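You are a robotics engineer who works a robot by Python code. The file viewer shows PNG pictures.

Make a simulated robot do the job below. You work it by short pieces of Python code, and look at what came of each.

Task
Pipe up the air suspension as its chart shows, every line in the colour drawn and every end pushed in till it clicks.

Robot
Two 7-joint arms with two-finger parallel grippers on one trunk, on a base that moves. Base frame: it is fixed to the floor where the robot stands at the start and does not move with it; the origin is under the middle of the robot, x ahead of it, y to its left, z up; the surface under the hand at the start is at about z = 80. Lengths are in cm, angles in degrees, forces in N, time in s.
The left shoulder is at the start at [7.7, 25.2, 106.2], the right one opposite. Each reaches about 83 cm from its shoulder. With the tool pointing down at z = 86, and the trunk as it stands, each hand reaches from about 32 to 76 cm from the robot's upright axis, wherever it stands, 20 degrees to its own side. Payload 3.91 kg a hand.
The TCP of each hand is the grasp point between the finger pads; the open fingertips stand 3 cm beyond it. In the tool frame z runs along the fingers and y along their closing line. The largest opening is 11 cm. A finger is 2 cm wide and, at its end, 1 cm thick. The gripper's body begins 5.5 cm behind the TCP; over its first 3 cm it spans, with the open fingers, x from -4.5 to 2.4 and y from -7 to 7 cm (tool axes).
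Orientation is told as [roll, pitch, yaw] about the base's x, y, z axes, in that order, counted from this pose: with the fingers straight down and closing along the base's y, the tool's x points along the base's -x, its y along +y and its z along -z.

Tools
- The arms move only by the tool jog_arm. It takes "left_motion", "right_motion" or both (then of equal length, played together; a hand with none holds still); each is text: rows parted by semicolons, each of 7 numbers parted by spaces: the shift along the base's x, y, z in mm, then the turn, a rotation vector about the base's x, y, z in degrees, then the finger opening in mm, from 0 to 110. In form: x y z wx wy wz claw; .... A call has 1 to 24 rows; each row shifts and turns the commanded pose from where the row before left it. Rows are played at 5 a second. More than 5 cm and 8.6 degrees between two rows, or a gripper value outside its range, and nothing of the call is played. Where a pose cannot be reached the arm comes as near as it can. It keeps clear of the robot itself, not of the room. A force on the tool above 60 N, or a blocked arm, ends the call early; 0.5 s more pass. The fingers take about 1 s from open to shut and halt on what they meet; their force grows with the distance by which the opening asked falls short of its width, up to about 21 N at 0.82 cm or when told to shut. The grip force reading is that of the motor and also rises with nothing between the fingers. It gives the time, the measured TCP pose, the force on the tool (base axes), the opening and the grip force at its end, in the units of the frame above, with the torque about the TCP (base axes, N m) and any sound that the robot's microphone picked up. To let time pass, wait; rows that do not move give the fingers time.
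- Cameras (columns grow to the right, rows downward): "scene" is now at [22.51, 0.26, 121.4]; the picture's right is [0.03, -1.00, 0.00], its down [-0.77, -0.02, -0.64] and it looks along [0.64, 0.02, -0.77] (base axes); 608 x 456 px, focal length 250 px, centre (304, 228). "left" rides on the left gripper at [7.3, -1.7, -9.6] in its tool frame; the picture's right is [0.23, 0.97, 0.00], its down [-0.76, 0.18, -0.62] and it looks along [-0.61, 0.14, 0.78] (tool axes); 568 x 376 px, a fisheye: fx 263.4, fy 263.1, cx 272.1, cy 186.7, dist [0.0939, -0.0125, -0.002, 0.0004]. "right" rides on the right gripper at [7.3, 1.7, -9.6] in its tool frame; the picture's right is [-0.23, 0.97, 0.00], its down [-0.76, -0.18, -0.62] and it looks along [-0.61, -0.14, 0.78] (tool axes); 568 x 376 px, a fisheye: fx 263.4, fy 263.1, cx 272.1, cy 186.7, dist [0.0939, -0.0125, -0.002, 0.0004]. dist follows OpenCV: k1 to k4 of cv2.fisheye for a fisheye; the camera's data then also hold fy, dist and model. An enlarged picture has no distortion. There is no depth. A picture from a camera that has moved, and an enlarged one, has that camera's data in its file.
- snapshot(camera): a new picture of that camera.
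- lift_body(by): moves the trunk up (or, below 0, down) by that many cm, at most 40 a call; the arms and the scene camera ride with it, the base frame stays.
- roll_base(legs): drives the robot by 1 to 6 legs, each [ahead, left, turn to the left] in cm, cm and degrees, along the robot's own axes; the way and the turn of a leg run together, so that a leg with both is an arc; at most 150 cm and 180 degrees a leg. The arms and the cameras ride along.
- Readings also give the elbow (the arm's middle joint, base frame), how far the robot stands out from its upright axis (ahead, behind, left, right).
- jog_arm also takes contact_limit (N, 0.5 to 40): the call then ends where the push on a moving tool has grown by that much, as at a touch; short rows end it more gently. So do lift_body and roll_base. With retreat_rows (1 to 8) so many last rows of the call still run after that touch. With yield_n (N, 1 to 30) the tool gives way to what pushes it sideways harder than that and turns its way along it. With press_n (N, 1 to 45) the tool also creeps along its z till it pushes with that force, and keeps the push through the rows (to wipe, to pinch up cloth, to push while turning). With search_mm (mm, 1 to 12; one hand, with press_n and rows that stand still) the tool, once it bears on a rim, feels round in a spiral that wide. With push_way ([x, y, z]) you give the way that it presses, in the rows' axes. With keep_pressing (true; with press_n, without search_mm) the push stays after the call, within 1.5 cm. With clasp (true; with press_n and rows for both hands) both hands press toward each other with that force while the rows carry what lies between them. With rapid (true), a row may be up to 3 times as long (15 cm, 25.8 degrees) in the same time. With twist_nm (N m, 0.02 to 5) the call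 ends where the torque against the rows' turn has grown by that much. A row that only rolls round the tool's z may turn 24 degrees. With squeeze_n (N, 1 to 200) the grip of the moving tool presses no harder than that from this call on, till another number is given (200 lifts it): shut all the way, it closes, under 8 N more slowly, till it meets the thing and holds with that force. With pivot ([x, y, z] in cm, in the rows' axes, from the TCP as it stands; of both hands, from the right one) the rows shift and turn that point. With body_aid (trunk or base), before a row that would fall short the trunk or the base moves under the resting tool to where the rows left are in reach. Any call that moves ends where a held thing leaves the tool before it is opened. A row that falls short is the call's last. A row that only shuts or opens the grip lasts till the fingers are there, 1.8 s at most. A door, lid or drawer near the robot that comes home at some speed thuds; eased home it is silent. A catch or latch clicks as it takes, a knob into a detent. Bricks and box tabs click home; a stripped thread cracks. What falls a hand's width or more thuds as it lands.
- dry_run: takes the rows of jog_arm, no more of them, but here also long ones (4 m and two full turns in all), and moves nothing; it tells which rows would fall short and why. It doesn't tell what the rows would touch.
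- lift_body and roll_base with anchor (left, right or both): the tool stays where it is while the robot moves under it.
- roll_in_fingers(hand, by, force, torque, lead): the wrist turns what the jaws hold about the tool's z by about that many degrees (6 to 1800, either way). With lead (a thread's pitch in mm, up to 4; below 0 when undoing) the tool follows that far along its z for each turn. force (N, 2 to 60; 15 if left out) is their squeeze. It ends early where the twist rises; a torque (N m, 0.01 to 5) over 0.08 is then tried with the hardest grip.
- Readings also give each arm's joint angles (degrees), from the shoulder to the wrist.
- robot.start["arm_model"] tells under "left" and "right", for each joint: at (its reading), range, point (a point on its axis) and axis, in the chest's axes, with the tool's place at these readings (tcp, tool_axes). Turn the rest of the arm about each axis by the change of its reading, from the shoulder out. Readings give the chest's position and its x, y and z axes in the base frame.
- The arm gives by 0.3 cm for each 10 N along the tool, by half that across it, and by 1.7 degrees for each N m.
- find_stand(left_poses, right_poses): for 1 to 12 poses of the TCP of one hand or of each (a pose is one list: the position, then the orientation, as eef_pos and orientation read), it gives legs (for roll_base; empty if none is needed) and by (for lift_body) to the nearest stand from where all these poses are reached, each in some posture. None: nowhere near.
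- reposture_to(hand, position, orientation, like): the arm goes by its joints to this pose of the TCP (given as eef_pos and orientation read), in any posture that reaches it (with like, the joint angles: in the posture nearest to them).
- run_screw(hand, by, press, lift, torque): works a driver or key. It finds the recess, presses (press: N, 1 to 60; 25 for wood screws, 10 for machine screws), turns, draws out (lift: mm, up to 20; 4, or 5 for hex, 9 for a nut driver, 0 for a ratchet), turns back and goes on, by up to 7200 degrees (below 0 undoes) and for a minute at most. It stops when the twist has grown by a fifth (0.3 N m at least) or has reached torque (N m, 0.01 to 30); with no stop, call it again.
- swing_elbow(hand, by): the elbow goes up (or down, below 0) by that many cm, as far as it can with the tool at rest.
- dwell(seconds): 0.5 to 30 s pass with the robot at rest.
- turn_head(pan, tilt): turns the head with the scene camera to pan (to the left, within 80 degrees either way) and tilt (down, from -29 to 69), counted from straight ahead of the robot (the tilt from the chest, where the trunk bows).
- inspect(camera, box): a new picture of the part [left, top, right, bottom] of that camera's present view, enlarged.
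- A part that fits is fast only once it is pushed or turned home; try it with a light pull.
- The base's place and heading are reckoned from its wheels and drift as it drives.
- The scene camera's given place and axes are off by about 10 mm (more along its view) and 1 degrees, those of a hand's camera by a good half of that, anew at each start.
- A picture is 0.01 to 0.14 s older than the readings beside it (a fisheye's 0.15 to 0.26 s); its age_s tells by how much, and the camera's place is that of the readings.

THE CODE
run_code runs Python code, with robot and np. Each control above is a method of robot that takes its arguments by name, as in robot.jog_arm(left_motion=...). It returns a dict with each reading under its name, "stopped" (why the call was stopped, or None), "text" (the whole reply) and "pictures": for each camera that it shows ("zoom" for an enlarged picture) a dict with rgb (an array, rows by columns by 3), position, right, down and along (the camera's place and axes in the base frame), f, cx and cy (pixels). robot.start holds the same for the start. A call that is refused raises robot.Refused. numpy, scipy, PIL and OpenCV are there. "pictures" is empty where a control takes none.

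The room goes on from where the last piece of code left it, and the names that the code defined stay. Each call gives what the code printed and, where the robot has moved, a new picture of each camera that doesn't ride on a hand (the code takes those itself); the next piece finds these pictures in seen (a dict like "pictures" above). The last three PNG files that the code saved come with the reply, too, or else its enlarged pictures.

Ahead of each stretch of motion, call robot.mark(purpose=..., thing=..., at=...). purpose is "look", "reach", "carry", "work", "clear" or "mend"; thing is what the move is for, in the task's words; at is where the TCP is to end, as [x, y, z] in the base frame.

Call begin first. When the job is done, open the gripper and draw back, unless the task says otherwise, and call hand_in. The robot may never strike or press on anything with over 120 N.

Request:
begin()

```text
The code runs in /workdir/runs/start0.
time: 0.0
left_eef_pos: [37.16, 44.68, 110.78]
left_orientation: [0.0, -0.1, -0.1]
left_wrist_force: [0.4, -0.1, 0.2]
left_wrist_torque: [-0.02, -0.02, -0.05]
left_gripper_width: 11.0
left_grasp_force: 0.1
left_joint angles: [35.6, 113.4, 21.8, 108.1, 121.0, -104.6, 26.0]
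left_elbow: [9.63, 55.4, 120.87]
right_eef_pos: [43.25, 0.18, 114.64]
right_orientation: [-0.1, 0.1, 0.0]
right_wrist_force: [0.7, 0.0, -0.4]
right_wrist_torque: [-0.01, -0.05, 0.0]
right_gripper_width: 11.01
right_grasp_force: 0.1
right_joint angles: [144.0, 7.7, -68.3, 84.4, 111.1, -115.2, 85.6]
right_elbow: [38.21, -27.11, 119.68]
trunk travel left (down, up): [-32.5, 18.9]
robot x, y, heading: [0.21, -0.04, 0.1]
stands out: [48.2, 31.1, 63.0, 34.0]
chest position: [6.06, -0.04, 107.32]
chest axes: [[0.8457, 0.0, -0.5337], [0.0, 1.0, 0.0], [0.5337, 0.0, 0.8457]]
head pan, tilt: [1.7, 50.3]
at 0 s; pictures: scene
```

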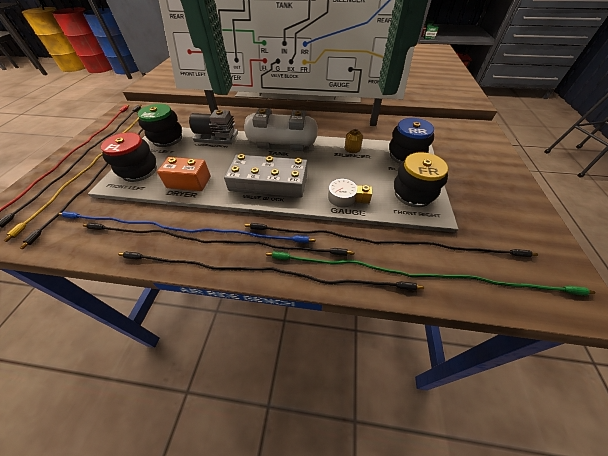

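```python
import os, json
from PIL import Image
print(robot.start.keys())
print(robot.start['text'] if 'text' in robot.start else '')
for k,v in robot.start['pictures']['scene'].items():
    if k!='rgb': print(k,v)
print(robot.start['arm_model'])
def save(p,name,scale=1):
    im=Image.fromarray(p['rgb'].astype(np.uint8))
    if scale!=1: im=im.resize((int(im.width*scale),int(im.height*scale)),Image.LANCZOS)
    im.save(name)
r=robot.inspect(camera='scene',box=[150,0,450,130]); save(r['pictures']['zoom'],'a.png')
print(r['text'])
r=robot.snapshot(camera='left'); save(r['pictures']['left'],'b.png')
r=robot.snapshot(camera='right'); save(r['pictures']['right'],'c.png')
```

```text
dict_keys(['stopped', 'text', 'time', 'left_eef_pos', 'left_orientation', 'left_wrist_force', 'left_wrist_torque', 'left_gripper_width', 'left_grasp_force', 'left_joint angles', 'left_elbow', 'right_eef_pos', 'right_orientation', 'right_wrist_force', 'right_wrist_torque', 'right_gripper_width', 'right_grasp_force', 'right_joint angles', 'right_elbow', 'trunk travel left (down, up)', 'robot x, y, heading', 'stands out', 'chest position', 'chest axes', 'head pan, tilt', 'pictures', 'arm_model'])
time: 0.0
left_eef_pos: [37.16, 44.68, 110.78]
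left_orientation: [0.0, -0.1, -0.1]
left_wrist_force: [0.4, -0.1, 0.2]
left_wrist_torque: [-0.02, -0.02, -0.05]
left_gripper_width: 11.0
left_grasp_force: 0.1
left_joint angles: [35.6, 113.4, 21.8, 108.1, 121.0, -104.6, 26.0]
left_elbow: [9.63, 55.4, 120.87]
right_eef_pos: [43.25, 0.18, 114.64]
right_orientation: [-0.1, 0.1, 0.0]
right_wrist_force: [0.7, 0.0, -0.4]
right_wrist_torque: [-0.01, -0.05, 0.0]
right_gripper_width: 11.01
right_grasp_force: 0.1
right_joint angles: [144.0, 7.7, -68.3, 84.4, 111.1, -115.2, 85.6]
right_elbow: [38.21, -27.11, 119.68]
trunk travel left (down, up): [-32.5, 18.9]
robot x, y, heading: [0.21, -0.04, 0.1]
stands out: [48.2, 31.1, 63.0, 34.0]
chest position: [6.06, -0.04, 107.32]
chest axes: [[0.8457, 0.0, -0.5337], [0.0, 1.0, 0.0], [0.5337, 0.0, 0.8457]]
head pan, tilt: [1.7, 50.3]
position [ 22.51   0.26 121.4 ]
right [ 0.0293 -0.9996  0.    ]
down [-0.7688 -0.0225 -0.6391]
along [ 0.6388  0.0187 -0.7692]
f 250.3
cx 304.0
cy 228.0
age_s 0.089
{'left': {'at': [35.58, 113.35, 21.78, 108.07, 121.0, -104.58, 26.02], 'range': [[-66.0, 170.0], [-23.0, 147.0], [-147.0, 147.0], [2.0, 144.0], [-164.0, 164.0], [-115.0, 115.0], [-172.0, 172.0]], 'point': [[2.0, 18.2, 0.0], [2.0, 25.2, 0.0], [-0.3, 34.37, 3.22], [-4.0, 55.31, 13.18], [1.77, 53.62, 21.52], [14.32, 44.75, 35.66], [17.26, 44.75, 31.01]], 'axis': [[0.0, -1.0, 0.0], [0.8133, 0.0, 0.5818], [0.2306, -0.9181, -0.3224], [0.7978, 0.3681, -0.4775], [-0.6011, 0.4247, -0.677], [-0.3711, -0.8986, -0.2342], [-0.5337, 0.0, 0.8457]], 'slides': [False, False, False, False, False, False, False], 'tcp': [24.46, 44.75, 19.59], 'tool_axes': [[-0.8457, 0.0, -0.5337], [0.0, 1.0, 0.0], [0.5337, 0.0, -0.8457]]}, 'right': {'at': [143.98, 7.7, -68.25, 84.35, 111.14, -115.17, 85.6], 'range': [[-66.0, 170.0], [-23.0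, 147.0], [-147.0, 147.0], [2.0, 144.0], [-164.0, 164.0], [-115.0, 115.0], [-172.0, 172.0]], 'point': [[2.0, -18.2, 0.0], [2.0, -25.2, 0.0], [7.82, -26.54, 8.0], [20.72, -26.9, 27.63], [20.87, -18.7, 33.82], [17.36, 0.16, 42.09], [20.3, 0.16, 37.44]], 'axis': [[0.0, -1.0, 0.0], [0.8088, 0.0, -0.5881], [0.5828, -0.1341, 0.8015], [-0.7804, -0.3672, 0.5061], [-0.168, 0.9028, 0.3959], [0.8432, -0.0765, 0.5321], [0.5336, -0.0009, -0.8457]], 'slides': [False, False, False, False, False, False, False], 'tcp': [27.5, 0.15, 26.02], 'tool_axes': [[-0.8457, -0.0003, -0.5336], [0.0003, 1.0, -0.0009], [0.5336, -0.0009, -0.8457]]}}
2.03 times; it has an f, cx and cy of its own
at 0 s; pictures: a.png, b.png, c.png
```

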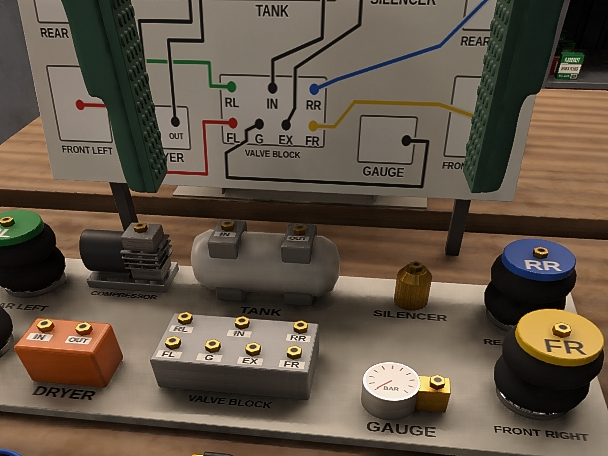

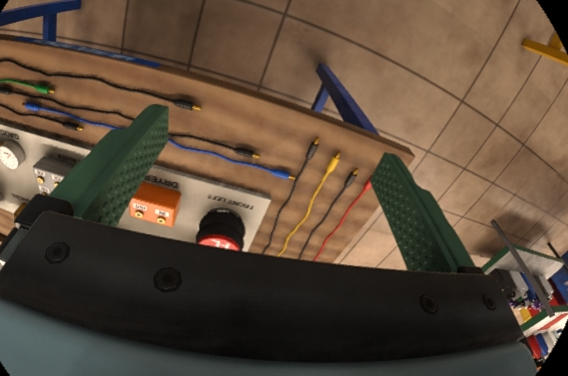

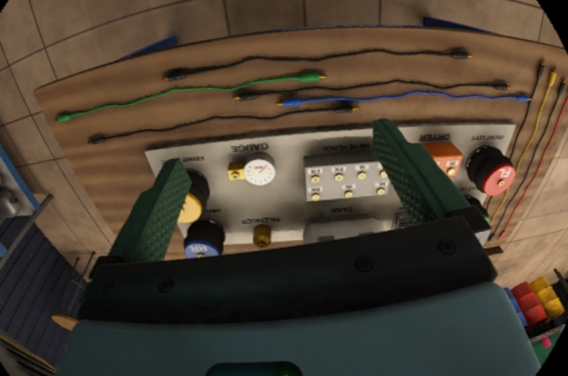

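```python
S0=robot.start['pictures']['scene']
Z0={}
# keep high-res tiles of the start view
for i,(x0,y0) in enumerate([(0,80),(0,170),(100,170),(200,170),(300,190),(400,200),(490,220),(80,80),(180,80),(280,80),(360,90)]):
    r=robot.inspect(camera='scene',box=[x0,y0,min(x0+120,608),y0+90+0]); Z0[i]=r['pictures']['zoom']; save(Z0[i],f'z0_{i}.png')
robot.mark(purpose='look',thing='chart',at=[43.25,0.18,114.64])
r=robot.turn_head(pan=1.7,tilt=28)
print(r['text'])
r=robot.inspect(camera='scene',box=[150,60,450,290]); save(r['pictures']['zoom'],'a.png')
```

```text
time: 1.3
left_eef_pos: [37.16, 44.68, 110.78]
left_orientation: [0.0, -0.1, -0.1]
left_wrist_force: [0.3, 0.2, -0.4]
left_wrist_torque: [0.0, -0.02, 0.01]
left_gripper_width: 11.0
left_grasp_force: 0.1
left_joint angles: [35.6, 113.4, 21.8, 108.1, 121.0, -104.6, 26.0]
left_elbow: [9.75, 55.46, 120.46]
right_eef_pos: [43.25, 0.18, 114.64]
right_orientation: [-0.1, 0.1, 0.0]
right_wrist_force: [-0.7, 0.4, 0.5]
right_wrist_torque: [0.0, -0.02, -0.01]
right_gripper_width: 11.01
right_grasp_force: 0.0
right_joint angles: [144.0, 7.7, -68.3, 84.4, 111.1, -115.2, 85.6]
right_elbow: [38.21, -27.11, 119.68]
trunk travel left (down, up): [-32.5, 18.9]
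robot x, y, heading: [0.21, -0.04, 0.1]
stands out: [48.2, 31.1, 63.0, 34.0]
chest position: [6.06, -0.04, 107.32]
chest axes: [[0.8457, 0.0, -0.5336], [0.0, 1.0, 0.0], [0.5336, 0.0, 0.8457]]
head pan, tilt: [1.7, 27.9]
at 1 s; pictures: scene, z0_9.png, z0_10.png, a.png
```

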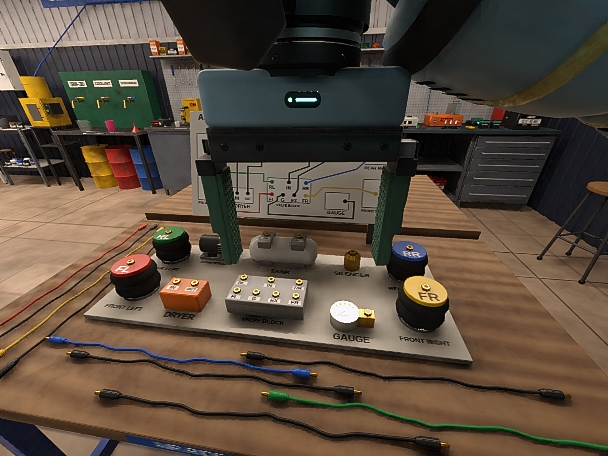

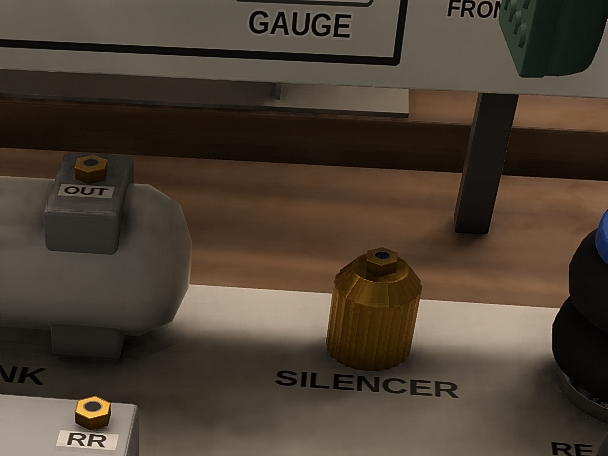

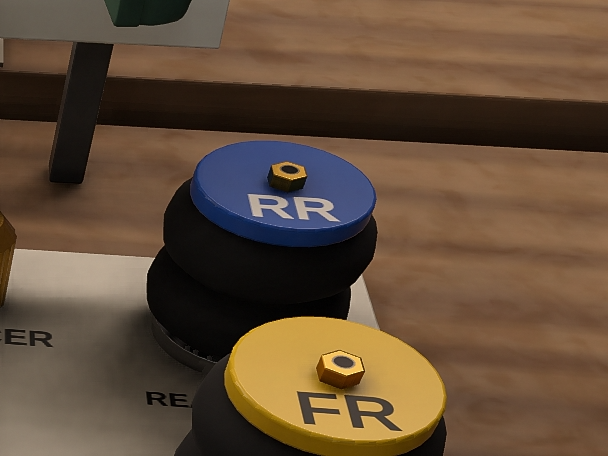

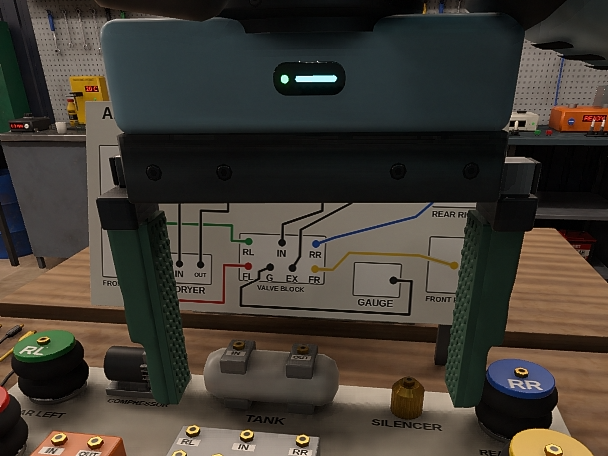

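```python
import cv2, pickle
from PIL import ImageDraw
def ray(p,u,v):
    if p.get('dist') is not None and p.get('model','').startswith('fish'):
        K=np.array([[p['f'],0,p['cx']],[0,p.get('fy',p['f']),p['cy']],[0,0,1.]])
        x,y=cv2.fisheye.undistortPoints(np.array([[[u,v]]],float),K,np.array(p['dist'],float))[0,0]
    else:
        x=(u-p['cx'])/p['f']; y=(v-p['cy'])/p.get('fy',p['f'])
    d=x*np.array(p['right'])+y*np.array(p['down'])+np.array(p['along'])
    return np.array(p['position'],float), d/np.linalg.norm(d)
def proj(p,X):
    X=np.array(X,float)-np.array(p['position'])
    c=np.array([X@np.array(p['right']),X@np.array(p['down']),X@np.array(p['along'])])
    if p.get('dist') is not None and p.get('model','').startswith('fish'):
        K=np.array([[p['f'],0,p['cx']],[0,p.get('fy',p['f']),p['cy']],[0,0,1.]])
        return cv2.fisheye.distortPoints(np.array([[c[:2]/c[2]]]),K,np.array(p['dist'],float))[0,0]
    return np.array([p['cx']+p['f']*c[0]/c[2],p['cy']+p.get('fy',p['f'])*c[1]/c[2]])
def onz(p,u,v,z):
    o,d=ray(p,u,v); return o+d*(z-o[2])/d[2]
def tri(obs):
    A=np.zeros((3,3));b=np.zeros(3);R=[]
    for p,u,v in obs:
        o,d=ray(p,u,v); M=np.eye(3)-np.outer(d,d); A+=M;b+=M@o;R.append((o,M))
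    X=np.linalg.solve(A,b)
    return X,[float(np.linalg.norm(M@(X-o))) for o,M in R]
R0=robot.snapshot(camera='right')['pictures']['right']
L0=robot.snapshot(camera='left')['pictures']['left']
print({k:v for k,v in R0.items() if k!='rgb'})
ZR0={}
for i,b in enumerate([[190,120,400,260],[40,50,260,200],[250,20,570,200]]):
    r=robot.inspect(camera='right',box=b); ZR0[i]=r['pictures']['zoom']; save(ZR0[i],f'zr0_{i}.png'); print(r['text'])
print({k:v for k,v in ZR0[0].items() if k!='rgb'}, ZR0[0]['rgb'].shape)
```

```text
{'position': array([ 35.69,   1.88, 124.23]), 'right': array([ 2.268e-01,  9.739e-01, -5.000e-04]), 'down': array([ 0.761 , -0.1769,  0.6243]), 'along': array([ 0.6079, -0.1419, -0.7812]), 'f': 263.4, 'cx': 272.1, 'cy': 186.7, 'fy': 263.1, 'dist': array([ 0.0939, -0.0125, -0.002 ,  0.0004]), 'model': 'fisheye', 'age_s': 0.239}
2.53 times; it has an f, cx and cy of its own
1.85 times; it has an f, cx and cy of its own
Traceback (most recent call last):
  File "code3", line 32, in <module>
    r=robot.inspect(camera='right',box=b); ZR0[i]=r['pictures']['zoom']; save(ZR0[i],f'zr0_{i}.png'); print(r['text'])
Refused: 570 is not a number from 0 to 568
at 1 s; pictures: zr0_0.png, zr0_1.png
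```

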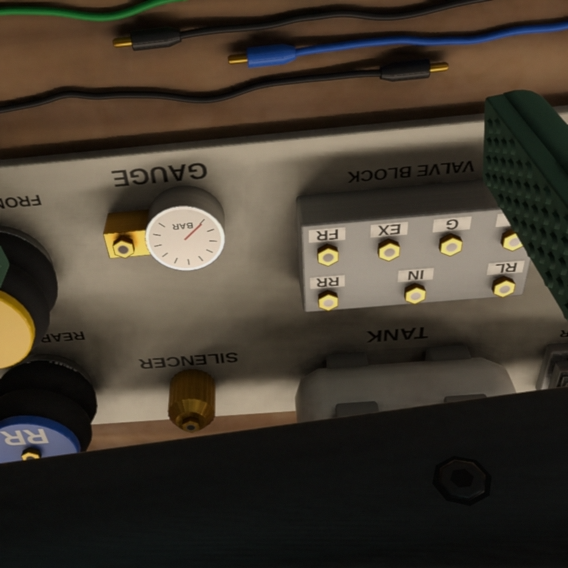

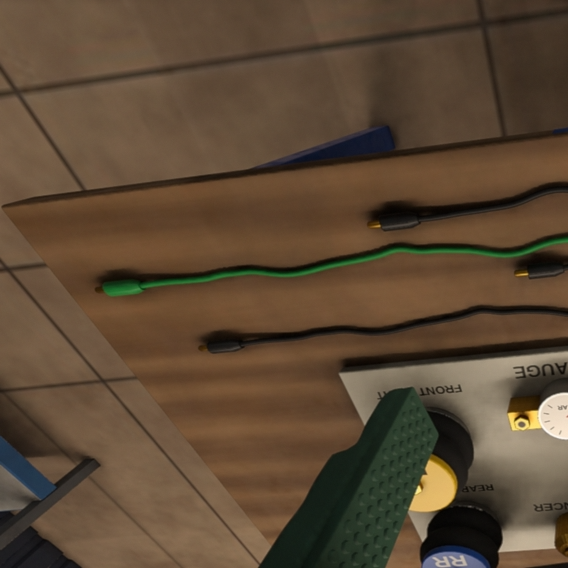

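```python
def zoom(cam,box,name=None):
    W,H=(608,456) if cam=='scene' else (568,376)
    box=[int(max(0,box[0])),int(max(0,box[1])),int(min(W,box[2])),int(min(H,box[3]))]
    r=robot.inspect(camera=cam,box=box); p=r['pictures']['zoom']
    if name: save(p,name)
    return p
ZR0[2]=zoom('right',[400,30,568,200],'a.png')
ZL0={}
ZL0[0]=zoom('left',[220,120,400,280],'b.png')
ZL0[1]=zoom('left',[100,70,300,270],'c.png')
```

```text
at 1 s; pictures: a.png, b.png, c.png
```

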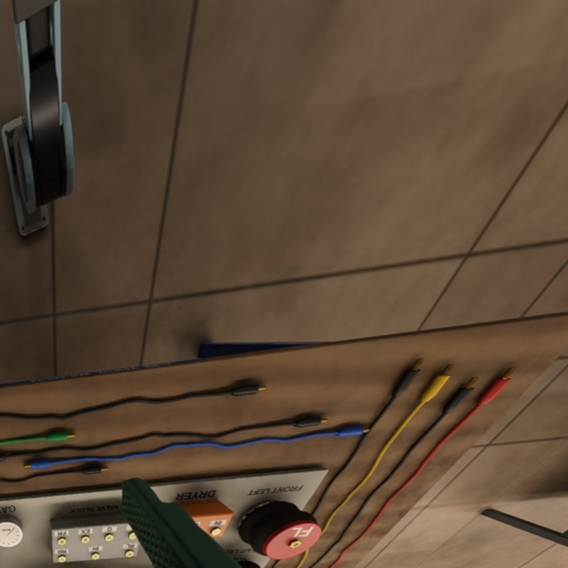

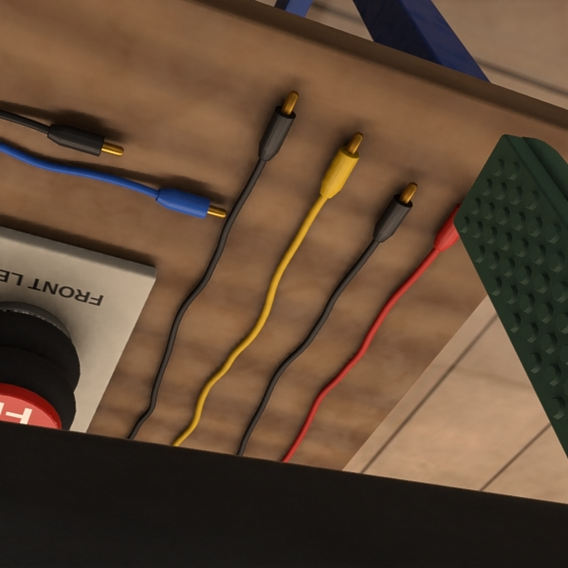

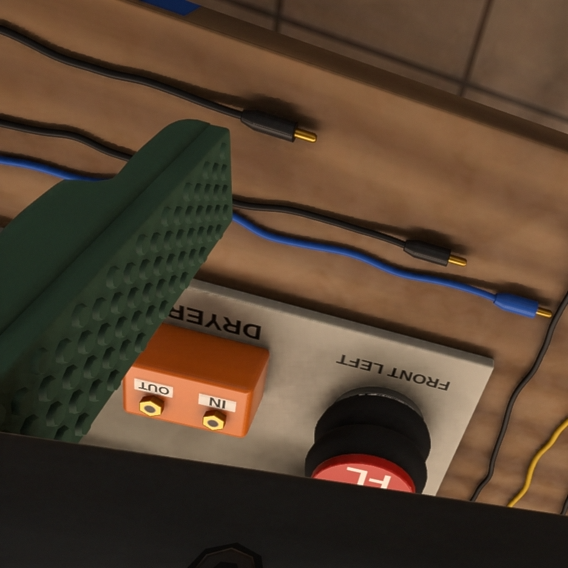

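View /workdir/runs/start0/z0_0.png

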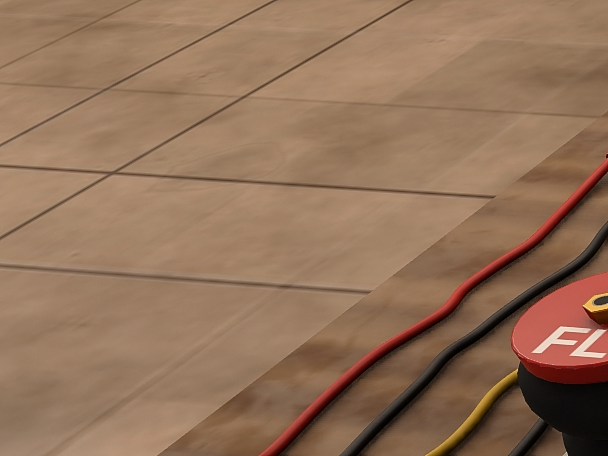

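View /workdir/runs/start0/z0_1.png

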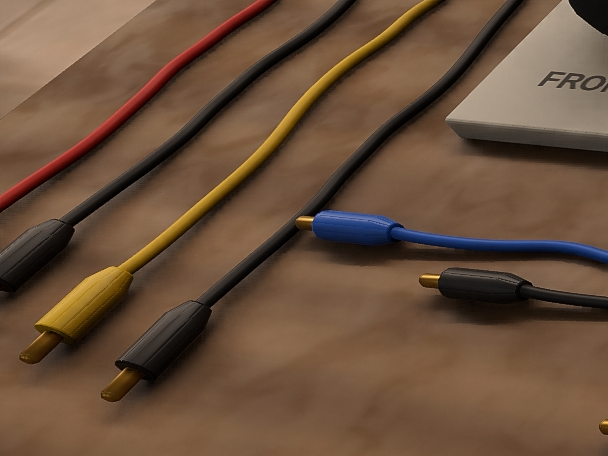

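View /workdir/runs/start0/z0_3.png

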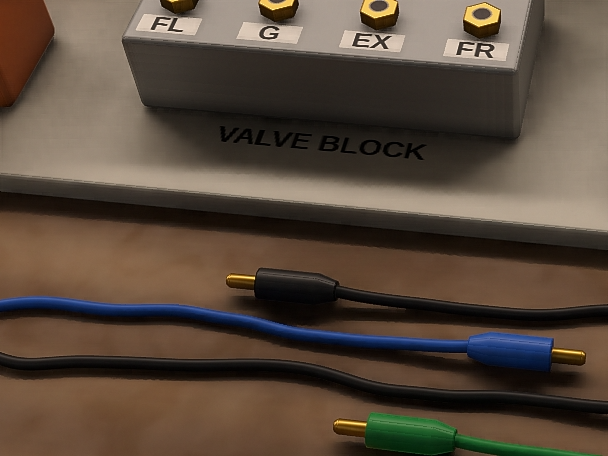

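```python
print('FR',tri([(Z0[3],482,13),(ZR0[0],328,256)]))
print('EX',tri([(Z0[3],379,8),(ZR0[0],388,250)]))
print('RRv',tri([(Z0[9],93,407),(ZR0[0],328,300)]))
print('sil',tri([(Z0[9],382,256),(ZR0[0],190,425)]))
print('RRs',tri([(Z0[10],287,170),(ZR0[0],31,456)]))
print('blk tip',tri([(Z0[3],226,281),(ZR0[0],448,67)]))
print('blue tip',tri([(Z0[3],585,358),(ZR0[0],229,59)]))
print('blue tipL',tri([(Z0[1],296,222),(ZL0[0],226,214)]), tri([(ZR0[2],369,430),(ZL0[0],226,214)]))
print('blk tipL',tri([(Z0[1],419,280),(ZL0[0],123,151)]), tri([(ZR0[2],328,419),(ZL0[0],123,151)]))
print('blk4 tip',tri([(Z0[1],105,397),(ZL0[0],294,92)]), tri([(ZR0[2],420,358),(ZL0[0],294,92)]))
print('yel tip',tri([(Z0[1],23,359),(ZL0[0],359,133)]), tri([(ZR0[2],451,364),(ZL0[0],359,133)]))
S1=seen['scene']
ZS1={}
ZS1[0]=zoom('scene',[80,210,240,330],'a.png')
ZS1[1]=zoom('scene',[200,220,340,325],'b.png')
ZS1[2]=zoom('scene',[320,230,460,335],'c.png')
```

```text
FR (array([61.68749202,  3.02460195, 90.98635529]), [0.09972746730829225, 0.09972746730829643])
EX (array([62.27768352,  6.90131848, 90.6901621 ]), [0.25680347811891513, 0.25680347811891674])
RRv (array([64.68663318,  2.53860068, 91.68221593]), [0.08116823488212, 0.08116823488212259])
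sil (array([72.38886238, -8.89103053, 93.8307279 ]), [0.25595416087092376, 0.2559541608709114])
RRs (array([ 70.1417502 , -19.83182283,  96.50602348]), [0.6256452907830568, 0.6256452907830535])
blk tip (array([54.58286533, 12.75229577, 83.18739238]), [0.333390127952059, 0.3333901279520679])
blue tip (array([50.85150137, -0.98415188, 83.60190072]), [0.08787343858960135, 0.08787343858960296])
blue tipL (array([57.07909644, 53.6284117 , 82.18009576]), [0.3099751925756545, 0.309975192575653]) (array([58.82844044, 54.41048129, 79.74432   ]), [0.3446360129472223, 0.3446360129472355])
blk tipL (array([53.99524496, 46.4650542 , 82.26529044]), [0.3295047010766949, 0.3295047010766912]) (array([55.30217334, 46.75500276, 80.15217545]), [0.3241583977163744, 0.3241583977163556])
blk4 tip (array([48.06975068, 54.89058714, 82.25838239]), [0.2836101238328675, 0.28361012383287404]) (array([49.47583035, 55.85762514, 79.5848918 ]), [0.425382203763089, 0.4253822037630885])
yel tip (array([49.72321748, 59.40178698, 82.23200379]), [0.2914707076701914, 0.29147070767018757]) (array([51.31516403, 60.75457133, 79.44422314]), [0.44298816591041296, 0.44298816591043577])
at 1 s; pictures: a.png, b.png, c.png
```

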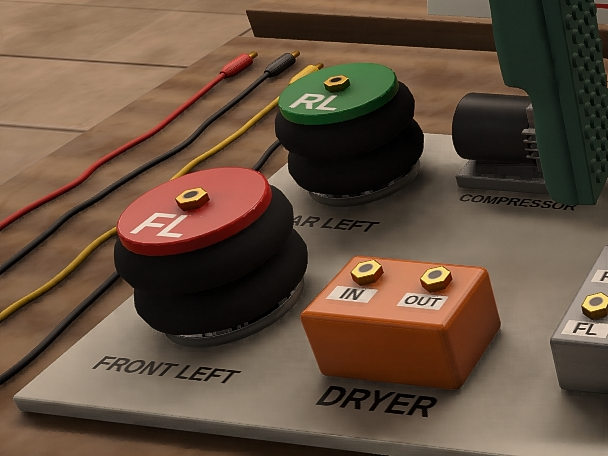

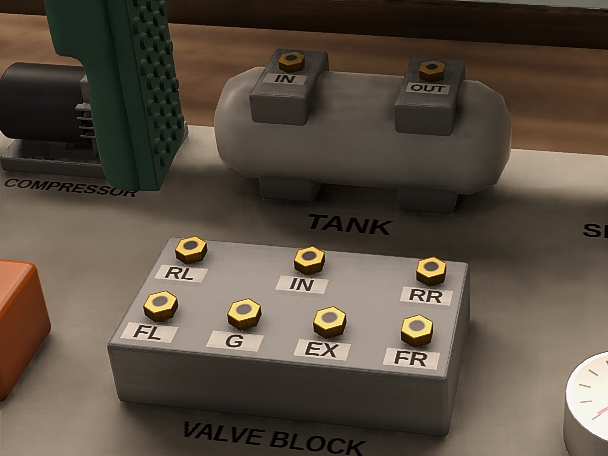

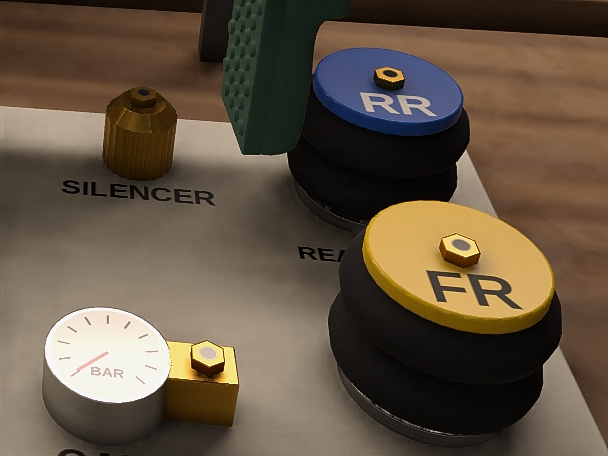

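```python
from scipy.spatial.transform import Rotation as Rot
from scipy.optimize import least_squares
def axes(p):
    M=np.array([p['right'],p['down'],p['along']],float).T
    U,_,Vt=np.linalg.svd(M); return U@Vt
def tag(p,par,cam):
    p['cam']=cam; p['Rp']=axes(par); p['op']=np.array(par['position'],float); return p
tag(S0,S0,'scene');tag(S1,S1,'scene');tag(R0,R0,'right');tag(L0,L0,'left')
for p in Z0.values(): tag(p,S0,'scene')
for p in ZS1.values(): tag(p,S1,'scene')
for p in ZR0.values(): tag(p,R0,'right')
for p in ZL0.values(): tag(p,L0,'left')
def snap(cam,name=None,scale=1):
    p=robot.snapshot(camera=cam)['pictures'][cam]; tag(p,p,cam)
    if name: save(p,name,scale)
    return p
def zoom(cam,box,name=None,par=None):
    W,H=(608,456) if cam=='scene' else (568,376)
    box=[int(max(0,box[0])),int(max(0,box[1])),int(min(W,box[2])),int(min(H,box[3]))]
    if par is None: par=snap(cam)
    p=robot.inspect(camera=cam,box=box)['pictures']['zoom']; tag(p,par,cam)
    if name: save(p,name)
    return p
CAL={'scene':np.zeros(6),'left':np.zeros(6),'right':np.zeros(6)}  # t(cm), r(rad) in camera frame
def cray(p,u,v,cal=None):
    c=(cal or CAL)[p['cam']]
    o,d=ray(p,u,v); dc=p['Rp'].T@d
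    return p['op']+p['Rp']@c[:3], p['Rp']@Rot.from_rotvec(c[3:]).apply(dc)
def cproj(p,X):
    c=CAL[p['cam']]
    Xc=Rot.from_rotvec(c[3:]).inv().apply(p['Rp'].T@(np.array(X,float)-p['op'])-c[:3])
    return proj(p,p['op']+p['Rp']@Xc)
def conz(p,u,v,z):
    o,d=cray(p,u,v); return o+d*(z-o[2])/d[2]
def ctri(obs):
    A=np.zeros((3,3));b=np.zeros(3);R=[]
    for p,u,v in obs:
        o,d=cray(p,u,v); M=np.eye(3)-np.outer(d,d); A+=M;b+=M@o;R.append((o,M))
    X=np.linalg.solve(A,b)
    return X,np.array([float(np.linalg.norm(M@(X-o))) for o,M in R])
np.set_printoptions(precision=2,suppress=True,linewidth=160)
def crop(p,u,v,w=40,s=5):
    im=Image.fromarray(p['rgb'].astype(np.uint8)).crop((int(u-w),int(v-w),int(u+w),int(v+w))).resize((2*w*s,2*w*s),Image.BICUBIC); return im
# right fingers in detail
F1=zoom('right',[110,140,230,260],'a.png'); F2=zoom('right',[360,105,480,225],'b.png')
F3=zoom('scene',[190,160,270,275],'c.png'); F4=zoom('scene',[345,160,425,275],'d.png')
```

```text
at 1 s; pictures: b.png, c.png, d.png
```

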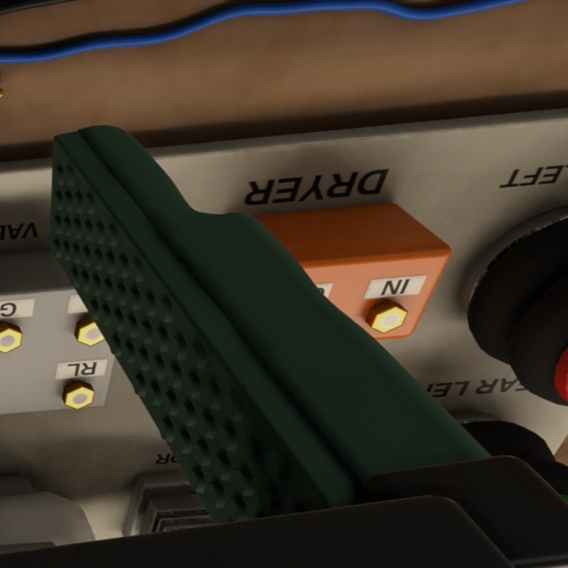

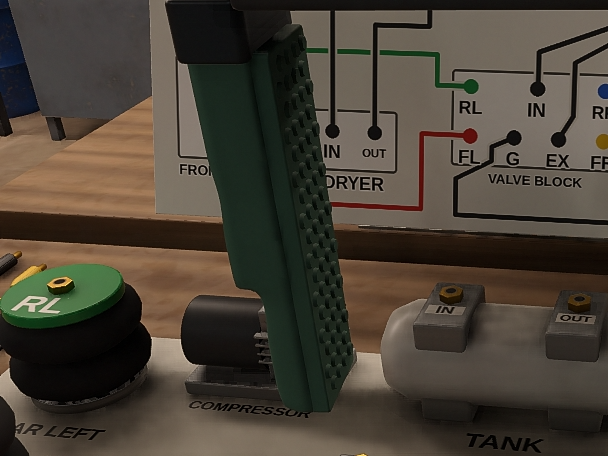

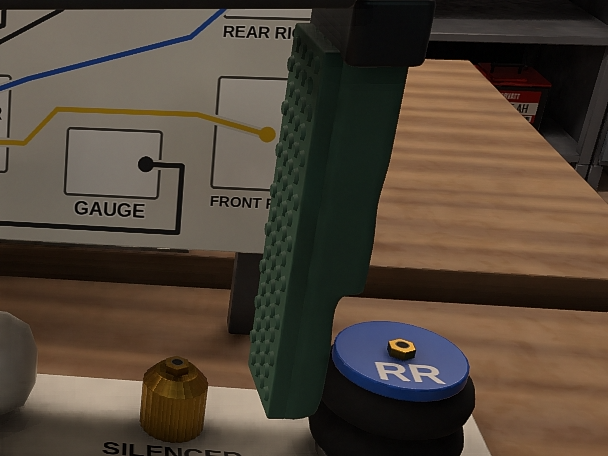

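```python
R_DOWN=np.array([[-1,0,0],[0,1,0],[0,0,-1.]])
def ori2R(o): return Rot.from_euler('xyz',o,degrees=True).as_matrix()@R_DOWN
def R2ori(R): return Rot.from_matrix(R@R_DOWN.T).as_euler('xyz',degrees=True)
st=robot.start
Rr=ori2R(st['right_orientation']);Pr=np.array(st['right_eef_pos'])
Rl=ori2R(st['left_orientation']);Pl=np.array(st['left_eef_pos'])
F5=zoom('left',[110,85,230,205],'b.png'); F6=zoom('left',[330,130,450,250],'c.png'); save(F1,'a.png')
for nm,p,sy,R_,P_ in [('F1',F1,-1,Rr,Pr),('F2',F2,1,Rr,Pr),('F3',F3,1,Rr,Pr),('F4',F4,-1,Rr,Pr),('F5',F5,-1,Rl,Pl),('F6',F6,1,Rl,Pl)]:
    print(nm,[proj(p,P_+R_@np.array([x,sy*5.5,3])) for x in (1,-1)],p['f'])
print(Rr.T@(R0['op']-Pr), Rr.T@R0['Rp']); print(Rl.T@(L0['op']-Pl), Rl.T@L0['Rp'])
```

```text
F1 [array([342.51, 107.45]), array([402.71, 216.94])] 1064.9
F2 [array([ 42.61, 134.08]), array([ 41.21, 250.28])] 913.5
F3 [array([382.21, 425.42]), array([400.43, 375.54])] 992.4
F4 [array([260.4 , 433.53]), array([242.21, 382.43])] 992.4
F5 [array([322.19, 173.09]), array([324.02, 309.61])] 1036.4
F6 [array([159.77, 139.6 ]), array([100.37, 248.5 ])] 1027.8
[ 7.58  1.68 -9.58] [[-0.23 -0.76 -0.61]
 [ 0.97 -0.18 -0.14]
 [-0.   -0.63  0.78]]
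[ 7.19 -1.64 -9.57] [[ 0.23 -0.76 -0.61]
 [ 0.97  0.18  0.14]
 [-0.   -0.62  0.78]]
at 1 s; pictures: b.png, c.png, a.png
```

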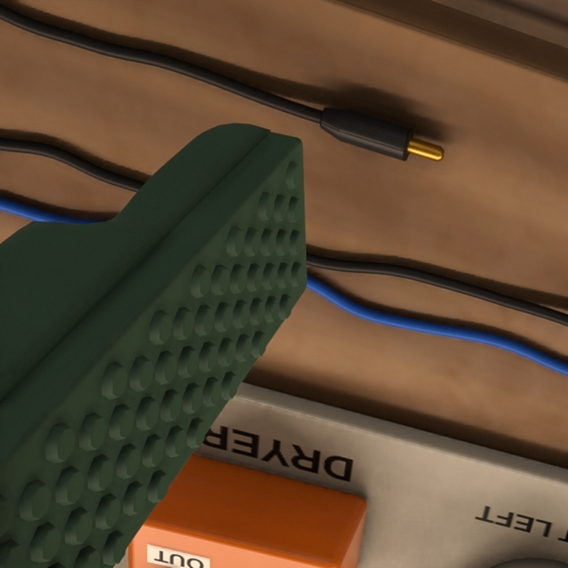

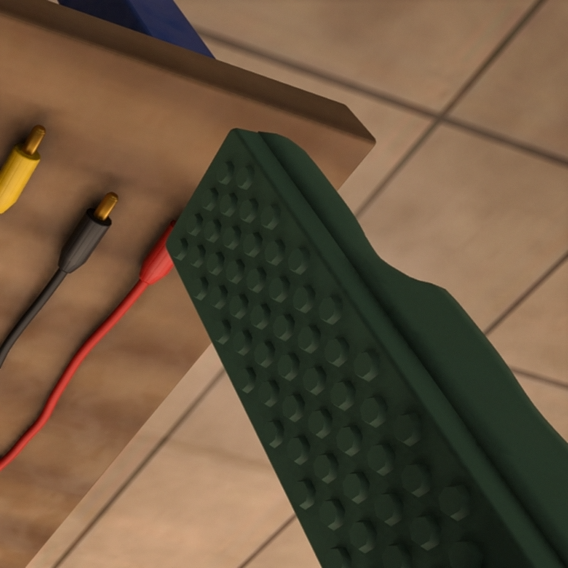

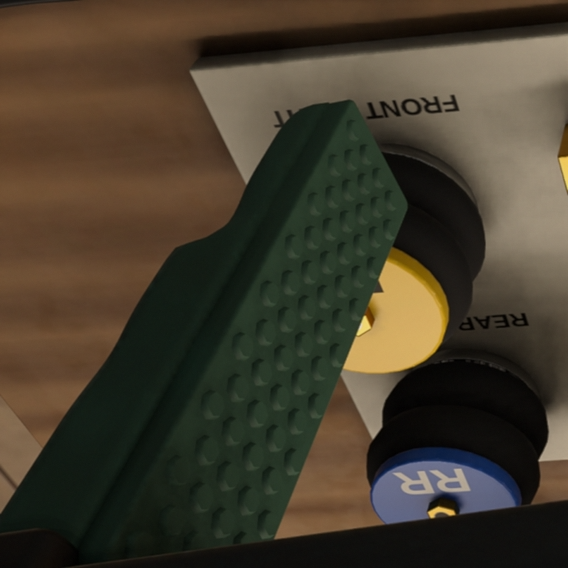

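```python
from scipy import ndimage as ndi
def hole(p,u,v,w=14):
    a=p['rgb'].astype(float); u0,v0=int(round(u)),int(round(v))
    x0,y0=max(0,u0-w),max(0,v0-w)
    c=a[y0:v0+w+1,x0:u0+w+1]
    c=cv2.resize(c,None,fx=4,fy=4,interpolation=cv2.INTER_CUBIC)
    g=c[...,0]*0.5+c[...,1]*0.5-c[...,2]
    g=ndi.gaussian_filter(g,2)
    sx,sy=int((u-x0+.5)*4),int((v-y0+.5)*4)
    # walk to local min near seed
    sub=g[max(0,sy-10):sy+11,max(0,sx-10):sx+11]; k=np.unravel_index(sub.argmin(),sub.shape); sy=max(0,sy-10)+k[0]; sx=max(0,sx-10)+k[1]
    lo=g[sy,sx]; hi=np.percentile(g,88)
    for fr in (0.5,0.4,0.3,0.2):
        lab,n=ndi.label(g<lo+fr*(hi-lo)); m=lab==lab[sy,sx]
        if not(m[0].any() or m[-1].any() or m[:,0].any() or m[:,-1].any()):
            yy,xx=np.nonzero(m); return x0+(xx.mean()+.5)/4-.5, y0+(yy.mean()+.5)/4-.5
    print('hole fail',u,v); return u,v
def montage(items,name,w=20,s=4,cols=7):
    n=len(items); rows=(n+cols-1)//cols; W=2*w*s
    M=Image.new('RGB',(W*min(cols,n),W*rows))
    for i,(lab,p,u,v) in enumerate(items):
        im=Image.fromarray(p['rgb'].astype(np.uint8)); u0,v0=int(round(u)),int(round(v))
        c=im.crop((u0-w,v0-w,u0+w,v0+w)).resize((W,W),Image.BICUBIC); d=ImageDraw.Draw(c)
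        x,y=(u-u0+w+.5)*s,(v-v0+w+.5)*s
        d.line([x-5,y,x+5,y],fill=(255,0,255));d.line([x,y-5,x,y+5],fill=(255,0,255)); d.text((2,2),lab,fill=(0,255,255))
        M.paste(c,((i%cols)*W,(i//cols)*W))
    M.save(name)
OBS=[]  # (name,p,u,v,sigma_px)
def addh(p,d,w=14):
    out=[]
    for k,(u,v) in d.items():
        u,v=hole(p,u,v,w); OBS.append((k,p,u,v,0.7)); out.append((k,p,u,v))
    return out
def addp(p,d,s=2.0):
    out=[]
    for k,(u,v) in d.items(): OBS.append((k,p,u,v,s)); out.append((k,p,u,v))
    return out
it=[]
it+=addh(ZS1[0],{'sFL':(192,196),'sRL':(337,80),'dIN':(367,268),'dOUT':(436,275),'vFL':(597,301)})
it+=addh(ZS1[1],{'tIN':(291,58),'tOUT':(432,68),'vRL':(191,246),'vIN':(310,256),'vRR':(431,267),'vFL':(161,301),'vG':(245,310),'vEX':(330,317),'vFR':(417,326)})
it+=addh(ZS1[2],{'sil':(144,93),'sRR':(389,74),'sFR':(460,244),'gau':(207,353)})
it+=addh(ZR0[0],{'vFR':(328,257),'vEX':(388,251),'vG':(451,245),'vRR':(328,301),'vIN':(415,295),'vRL':(504,288),'gau':(123,249),'sil':(190,426),'sRR':(31,457)},w=9)
it+=addh(F2,{'dIN':(388,320),'vRL':(79,397),'vG':(8,339)})
it+=addh(ZL0[1],{'dIN':(215,422),'dOUT':(150,408)})
it+=addh(Z0[9],{'sil':(382,255),'vRR':(93,407),'tOUT':(91,163)})
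it+=addh(Z0[10],{'sRR':(287,169),'sFR':(341,361)})
it+=addh(ZR0[2],{'sFL':(295,544),'dIN':(217,532)},w=5)
montage(it,'a.png',cols=8)
it=addp(ZS1[0],{'bFL':(14,399)})+addp(Z0[1],{'bFL':(446,120)})+addp(ZL0[0],{'bFL':(156,277)})+addp(ZL0[1],{'bFL':(494,367)})+addp(ZR0[2],{'bFL':(329,470)})+addp(F1,{'bFR':(191,71)})
it+=addp(F6,{'tFL':(375,141)})+addp(ZR0[1],{'tFR':(2,207)})
FOBS=[('right',F1,Pr,Rr,(1,-1),351,100),('right',F1,Pr,Rr,(-1,-1),407,206),('right',F2,Pr,Rr,(1,1),53,137),('right',F2,Pr,Rr,(-1,1),52,254),
('right',F3,Pr,Rr,(1,1),332,410),('right',F3,Pr,Rr,(-1,1),356,362),('right',F4,Pr,Rr,(1,-1),269,418),('right',F4,Pr,Rr,(-1,-1),249,363),
('left',F5,Pl,Rl,(1,-1),302,140),('left',F5,Pl,Rl,(-1,-1),307,286),('left',F6,Pl,Rl,(1,1),234,128),('left',F6,Pl,Rl,(-1,1),167,245)]
it+=[(str(f[4]),f[1],f[5],f[6]) for f in FOBS]
montage(it,'b.png',cols=7)
ZS1[3]=zoom('scene',[420,320,520,395],'c.png')
```

```text
hole fail 31 457
hole fail 8 339
at 1 s; pictures: a.png, b.png, c.png
```

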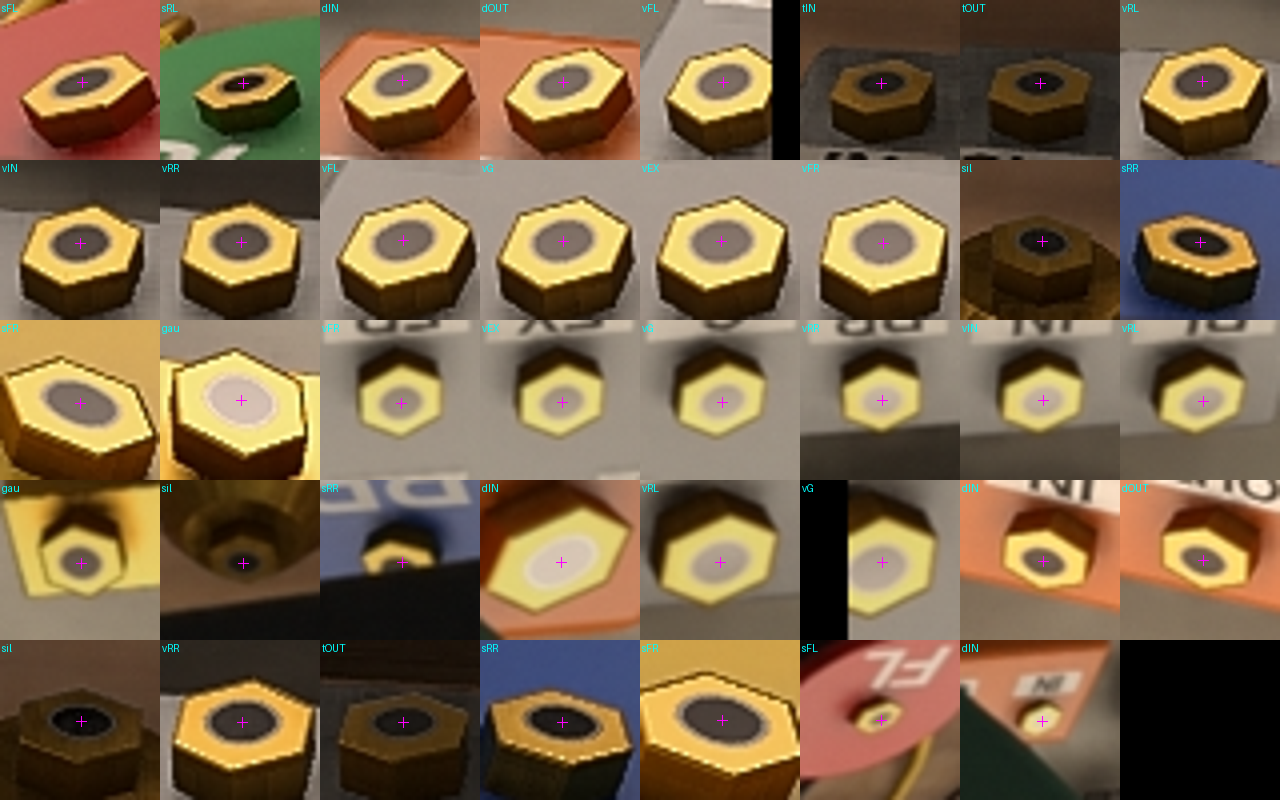

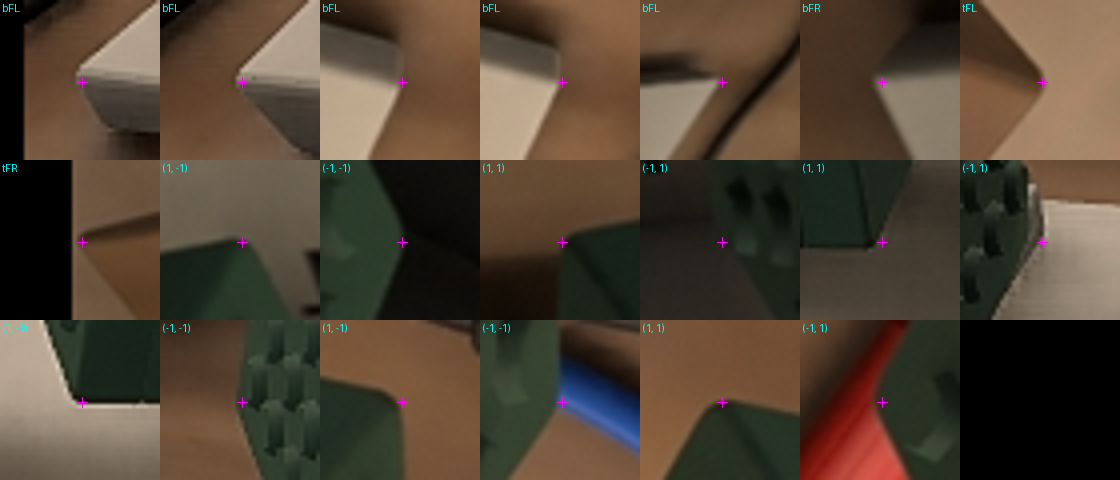

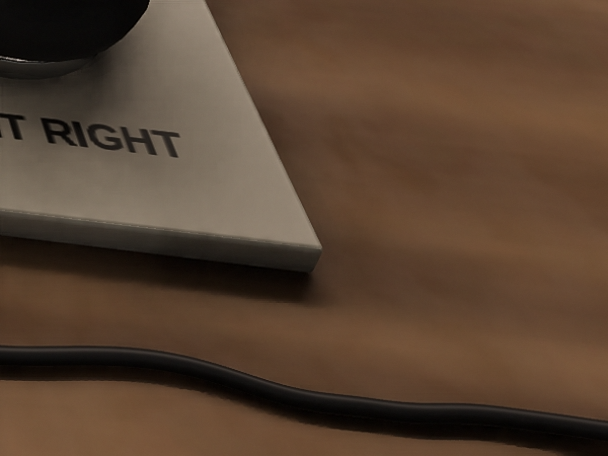

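```python
OBS=[o for o in OBS if not((o[0]=='sRR' and o[1] is ZR0[0]) or (o[0]=='vG' and o[1] is F2))]
def fixobs(name,p,u,v):
    for i,o in enumerate(OBS):
        if o[0]==name and o[1] is p: OBS[i]=(name,p,u,v,o[4])
fixobs('bFL',ZS1[0],13,397);fixobs('bFL',Z0[1],445,118.5);fixobs('bFL',ZL0[0],156,276);fixobs('bFL',ZL0[1],493.5,366);fixobs('bFL',ZR0[2],329,468.5);fixobs('bFR',F1,189.5,70)
addp(ZS1[3],{'bFR':(322,249)})
PTS={}; PRI={}
SAMEZ=[['vFL','vG','vEX','vFR','vRL','vIN','vRR'],['dIN','dOUT'],['tIN','tOUT'],['sFL','sFR','sRL','sRR'],['bFL','bFR'],['tFL','tFR']]
POSEN={}
def BA(verbose=True,posesig=(0.05,0.0012)):
    global CAL,FG
    names=sorted(set(o[0] for o in OBS))
    X0=[]
    for n in names:
        if n in PTS: X0.append(PTS[n])
        else:
            ob=[o for o in OBS if o[0]==n]; X0.append(conz(ob[0][1],ob[0][2],ob[0][3],86))
    keys=[];pre=[]
    def key(p):
        k=(p['cam'],)+tuple(np.round(p['op'],2))+tuple(np.round(p['Rp'][:,2],3))
        if k not in keys: keys.append(k)
        return keys.index(k)
    for n,p,u,v,s in OBS:
        o,d=ray(p,u,v); pre.append((names.index(n),key(p),p['cam'],p['op'],p['Rp'],p['Rp'].T@d,s/p['f']))
    pf=[]
    for h,p,P_,R_,(sx,sy),u,v in FOBS:
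        o,d=ray(p,u,v); pf.append((key(p),p['cam'],p['op'],p['Rp'],p['Rp'].T@d,2.5/p['f'],P_,R_,sx,sy,p.get('half',5.5)))
    cams=['scene','left','right']; nk=len(keys)
    def res(x):
        cal={c:x[6*i:6*i+6] for i,c in enumerate(cams)}; fg=x[18:21]
        dp=x[21:21+6*nk].reshape(-1,6); X=x[21+6*nk:].reshape(-1,3); r=[]
        Rk=[Rot.from_rotvec(cal[keys[k][0]][3:]+dp[k,3:]).as_matrix() for k in range(nk)]
        def e(Xw,k,c,op,Rp,dc,s):
            Xc=Rk[k].T@(Rp.T@(Xw-op)-cal[c][:3]-dp[k,:3]); Xc=Xc/np.linalg.norm(Xc); return (Xc-dc)/s
        for i,k,c,op,Rp,dc,s in pre: r+=list(e(X[i],k,c,op,Rp,dc,s))
        for k,c,op,Rp,dc,s,P_,R_,sx,sy,hf in pf: r+=list(e(P_+R_@np.array([sx*(1+fg[0]),sy*(hf+fg[1]),3+fg[2]]),k,c,op,Rp,dc,s))
        for c in cams:
            sg=np.array([1,1,2,.02,.02,.02])*(1 if c=='scene' else .6); r+=list(cal[c]/sg)
        r+=list(fg/np.array([.1,.1,.1]))
        r+=list((dp/np.array([posesig[0]]*3+[posesig[1]]*3)).ravel())
        for g in SAMEZ:
            g=[names.index(n) for n in g if n in names]
            for a in g[1:]: r.append((X[a,2]-X[g[0],2])/0.02)
        for i,n in enumerate(names):
            if n in PRI: r+=list((X[i]-PRI[n][0])/PRI[n][1])
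            else: r.append((X[i,2]-86)/30)
        return np.array(r)
    x0=np.r_[np.concatenate([CAL[c] for c in cams]),np.zeros(3),np.zeros(6*nk),np.ravel(X0)]
    s=least_squares(res,x0,loss='soft_l1',f_scale=2.0,x_scale='jac')
    x=s.x; CAL={c:x[6*i:6*i+6] for i,c in enumerate(cams)}; FG=x[18:21]
    X=x[21+6*nk:].reshape(-1,3)
    cov=np.linalg.pinv(s.jac.T@s.jac); sd=np.sqrt(np.diag(cov))
    for i,n in enumerate(names): PTS[n]=X[i]
    if verbose:
        print('cost',s.cost,'fg',FG)
        for i,c in enumerate(cams): print(c,CAL[c][:3],np.degrees(CAL[c][3:]),'sd',sd[6*i:6*i+3],np.degrees(sd[6*i+3:6*i+6]))
        for i,n in enumerate(names): print(n,X[i],sd[21+6*nk+3*i:21+6*nk+3*i+3])
        r=res(x); m=len(pre)+len(pf); e=np.linalg.norm(r[:3*m].reshape(-1,3),axis=1)
        print('big',[(OBS[i][0] if i<len(pre) else 'F%d'%(i-len(pre)),i,round(e[i],1)) for i in range(m) if e[i]>2.5])
BA()
```

```text
cost 7.194480310808518 fg [-0.03  0.07  0.  ]
scene [0.68 0.46 2.14] [-0.49 -0.42  0.29] sd [0.12 0.14 0.2 ] [0.35 0.28 0.14]
left [-0.31 -0.01  1.35] [-0.13 -0.33 -0.01] sd [0.14 0.11 0.17] [0.37 0.49 0.18]
right [-0.16 -0.04 -0.16] [-0.41  0.22 -0.73] sd [0.09 0.12 0.19] [0.36 0.26 0.17]
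bFL [64.04 50.24 80.84] [0.47 0.39 0.53]
bFR [ 55.42 -29.53  80.84] [0.35 0.49 0.53]
dIN [68.94 30.22 86.84] [0.38 0.25 0.39]
dOUT [68.47 25.85 86.84] [0.38 0.23 0.4 ]
gau [ 63.18 -11.75  84.53] [0.44 0.25 0.53]
sFL [71.78 41.64 89.92] [0.66 0.71 0.56]
sFR [ 64.83 -22.86  89.92] [0.59 0.34 0.56]
sRL [86.16 40.13 89.92] [0.9  0.72 0.56]
sRR [ 79.25 -24.48  89.92] [0.8  0.38 0.56]
sil [ 82.46 -11.23  86.3 ] [0.78 0.31 0.63]
tFL [45.71 69.53 86.  ] [ 9.49 16.96 21.21]
tFR [ 35.1  -42.47  86.  ] [ 0.41 24.47 21.21]
tIN [85.78 12.21 89.69] [1.02 0.26 0.69]
tOUT [84.83  3.2  89.69] [1.05 0.2  0.69]
vEX [66.62  7.45 85.79] [0.42 0.14 0.46]
vFL [67.58 16.22 85.79] [0.43 0.18 0.46]
vFR [66.15  3.07 85.79] [0.41 0.14 0.46]
vG [67.09 11.84 85.79] [0.42 0.16 0.46]
vIN [71.25  9.17 85.79] [0.47 0.16 0.46]
vRL [71.98 15.75 85.79] [0.47 0.19 0.46]
vRR [70.55  2.59 85.79] [0.46 0.16 0.46]
big []
at 1 s; pictures: none, as the robot has not moved
```

```python
def cprojN(p,X):
    c=CAL[p['cam']]
    Xc=Rot.from_rotvec(c[3:]).inv().apply((X-p['op'])@p['Rp']-c[:3])
    D=Xc@p['Rp'].T
    cc=np.stack([D@np.array(p['right']),D@np.array(p['down']),D@np.array(p['along'])],1)
    if p.get('dist') is not None and p.get('model','').startswith('fish'):
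        r=np.hypot(cc[:,0],cc[:,1])+1e-9; th=np.arctan2(r,cc[:,2]); k=p['dist']
        td=th*(1+k[0]*th**2+k[1]*th**4+k[2]*th**6+k[3]*th**8)
        uv=np.stack([p['cx']+p['f']*td*cc[:,0]/r,p['cy']+p['fy']*td*cc[:,1]/r],1); uv[th>1.4]=-1e4; return uv
    z=np.where(cc[:,2]>1e-3,cc[:,2],1e-6)
    return np.stack([p['cx']+p['f']*cc[:,0]/z,p['cy']+p.get('fy',p['f'])*cc[:,1]/z],1)
def ortho(ps,z,xr,yr,s=10,name=None,grid=10,gain=1.0):
    xs=np.arange(xr[1],xr[0],-1/s); ys=np.arange(yr[1],yr[0],-1/s)
    Xg,Yg=np.meshgrid(xs,ys,indexing='ij'); X=np.stack([Xg.ravel(),Yg.ravel(),np.full(Xg.size,z)],1)
    out=np.zeros(Xg.shape+(3,),np.uint8)
    for p in ps:
        uv=cprojN(p,X).reshape(Xg.shape+(2,)).astype(np.float32); H,W=p['rgb'].shape[:2]
        m=(uv[...,0]>=0)&(uv[...,0]<W-1)&(uv[...,1]>=0)&(uv[...,1]<H-1)
        w=cv2.remap(p['rgb'].astype(np.uint8),uv[...,0],uv[...,1],cv2.INTER_CUBIC); out[m]=w[m]
    out=np.clip(255*(out/255.)**(1/gain),0,255).astype(np.uint8)
    im=Image.fromarray(out); d=ImageDraw.Draw(im)
    if grid:
        for x in np.arange(np.ceil(xr[0]/grid)*grid,xr[1],grid):
            v=(xr[1]-x)*s; d.text((0,v-5),'%g'%x,fill=(0,255,255))
            for y in np.arange(np.ceil(yr[0]/grid)*grid,yr[1],grid):
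                u=(yr[1]-y)*s; d.line([u-2,v,u+2,v],fill=(0,255,255)); d.line([u,v-2,u,v+2],fill=(0,255,255))
        for y in np.arange(np.ceil(yr[0]/grid)*grid,yr[1],grid): d.text(((yr[1]-y)*s-5,0),'%g'%y,fill=(0,255,255))
    if name: im.save(name)
    return im
ortho([S1,S0]+list(Z0.values())+[ZS1[0]],80.3,(35,115),(-55,80),s=10,name='a.png',gain=1.4);
```

```text
at 1 s; pictures: a.png
```

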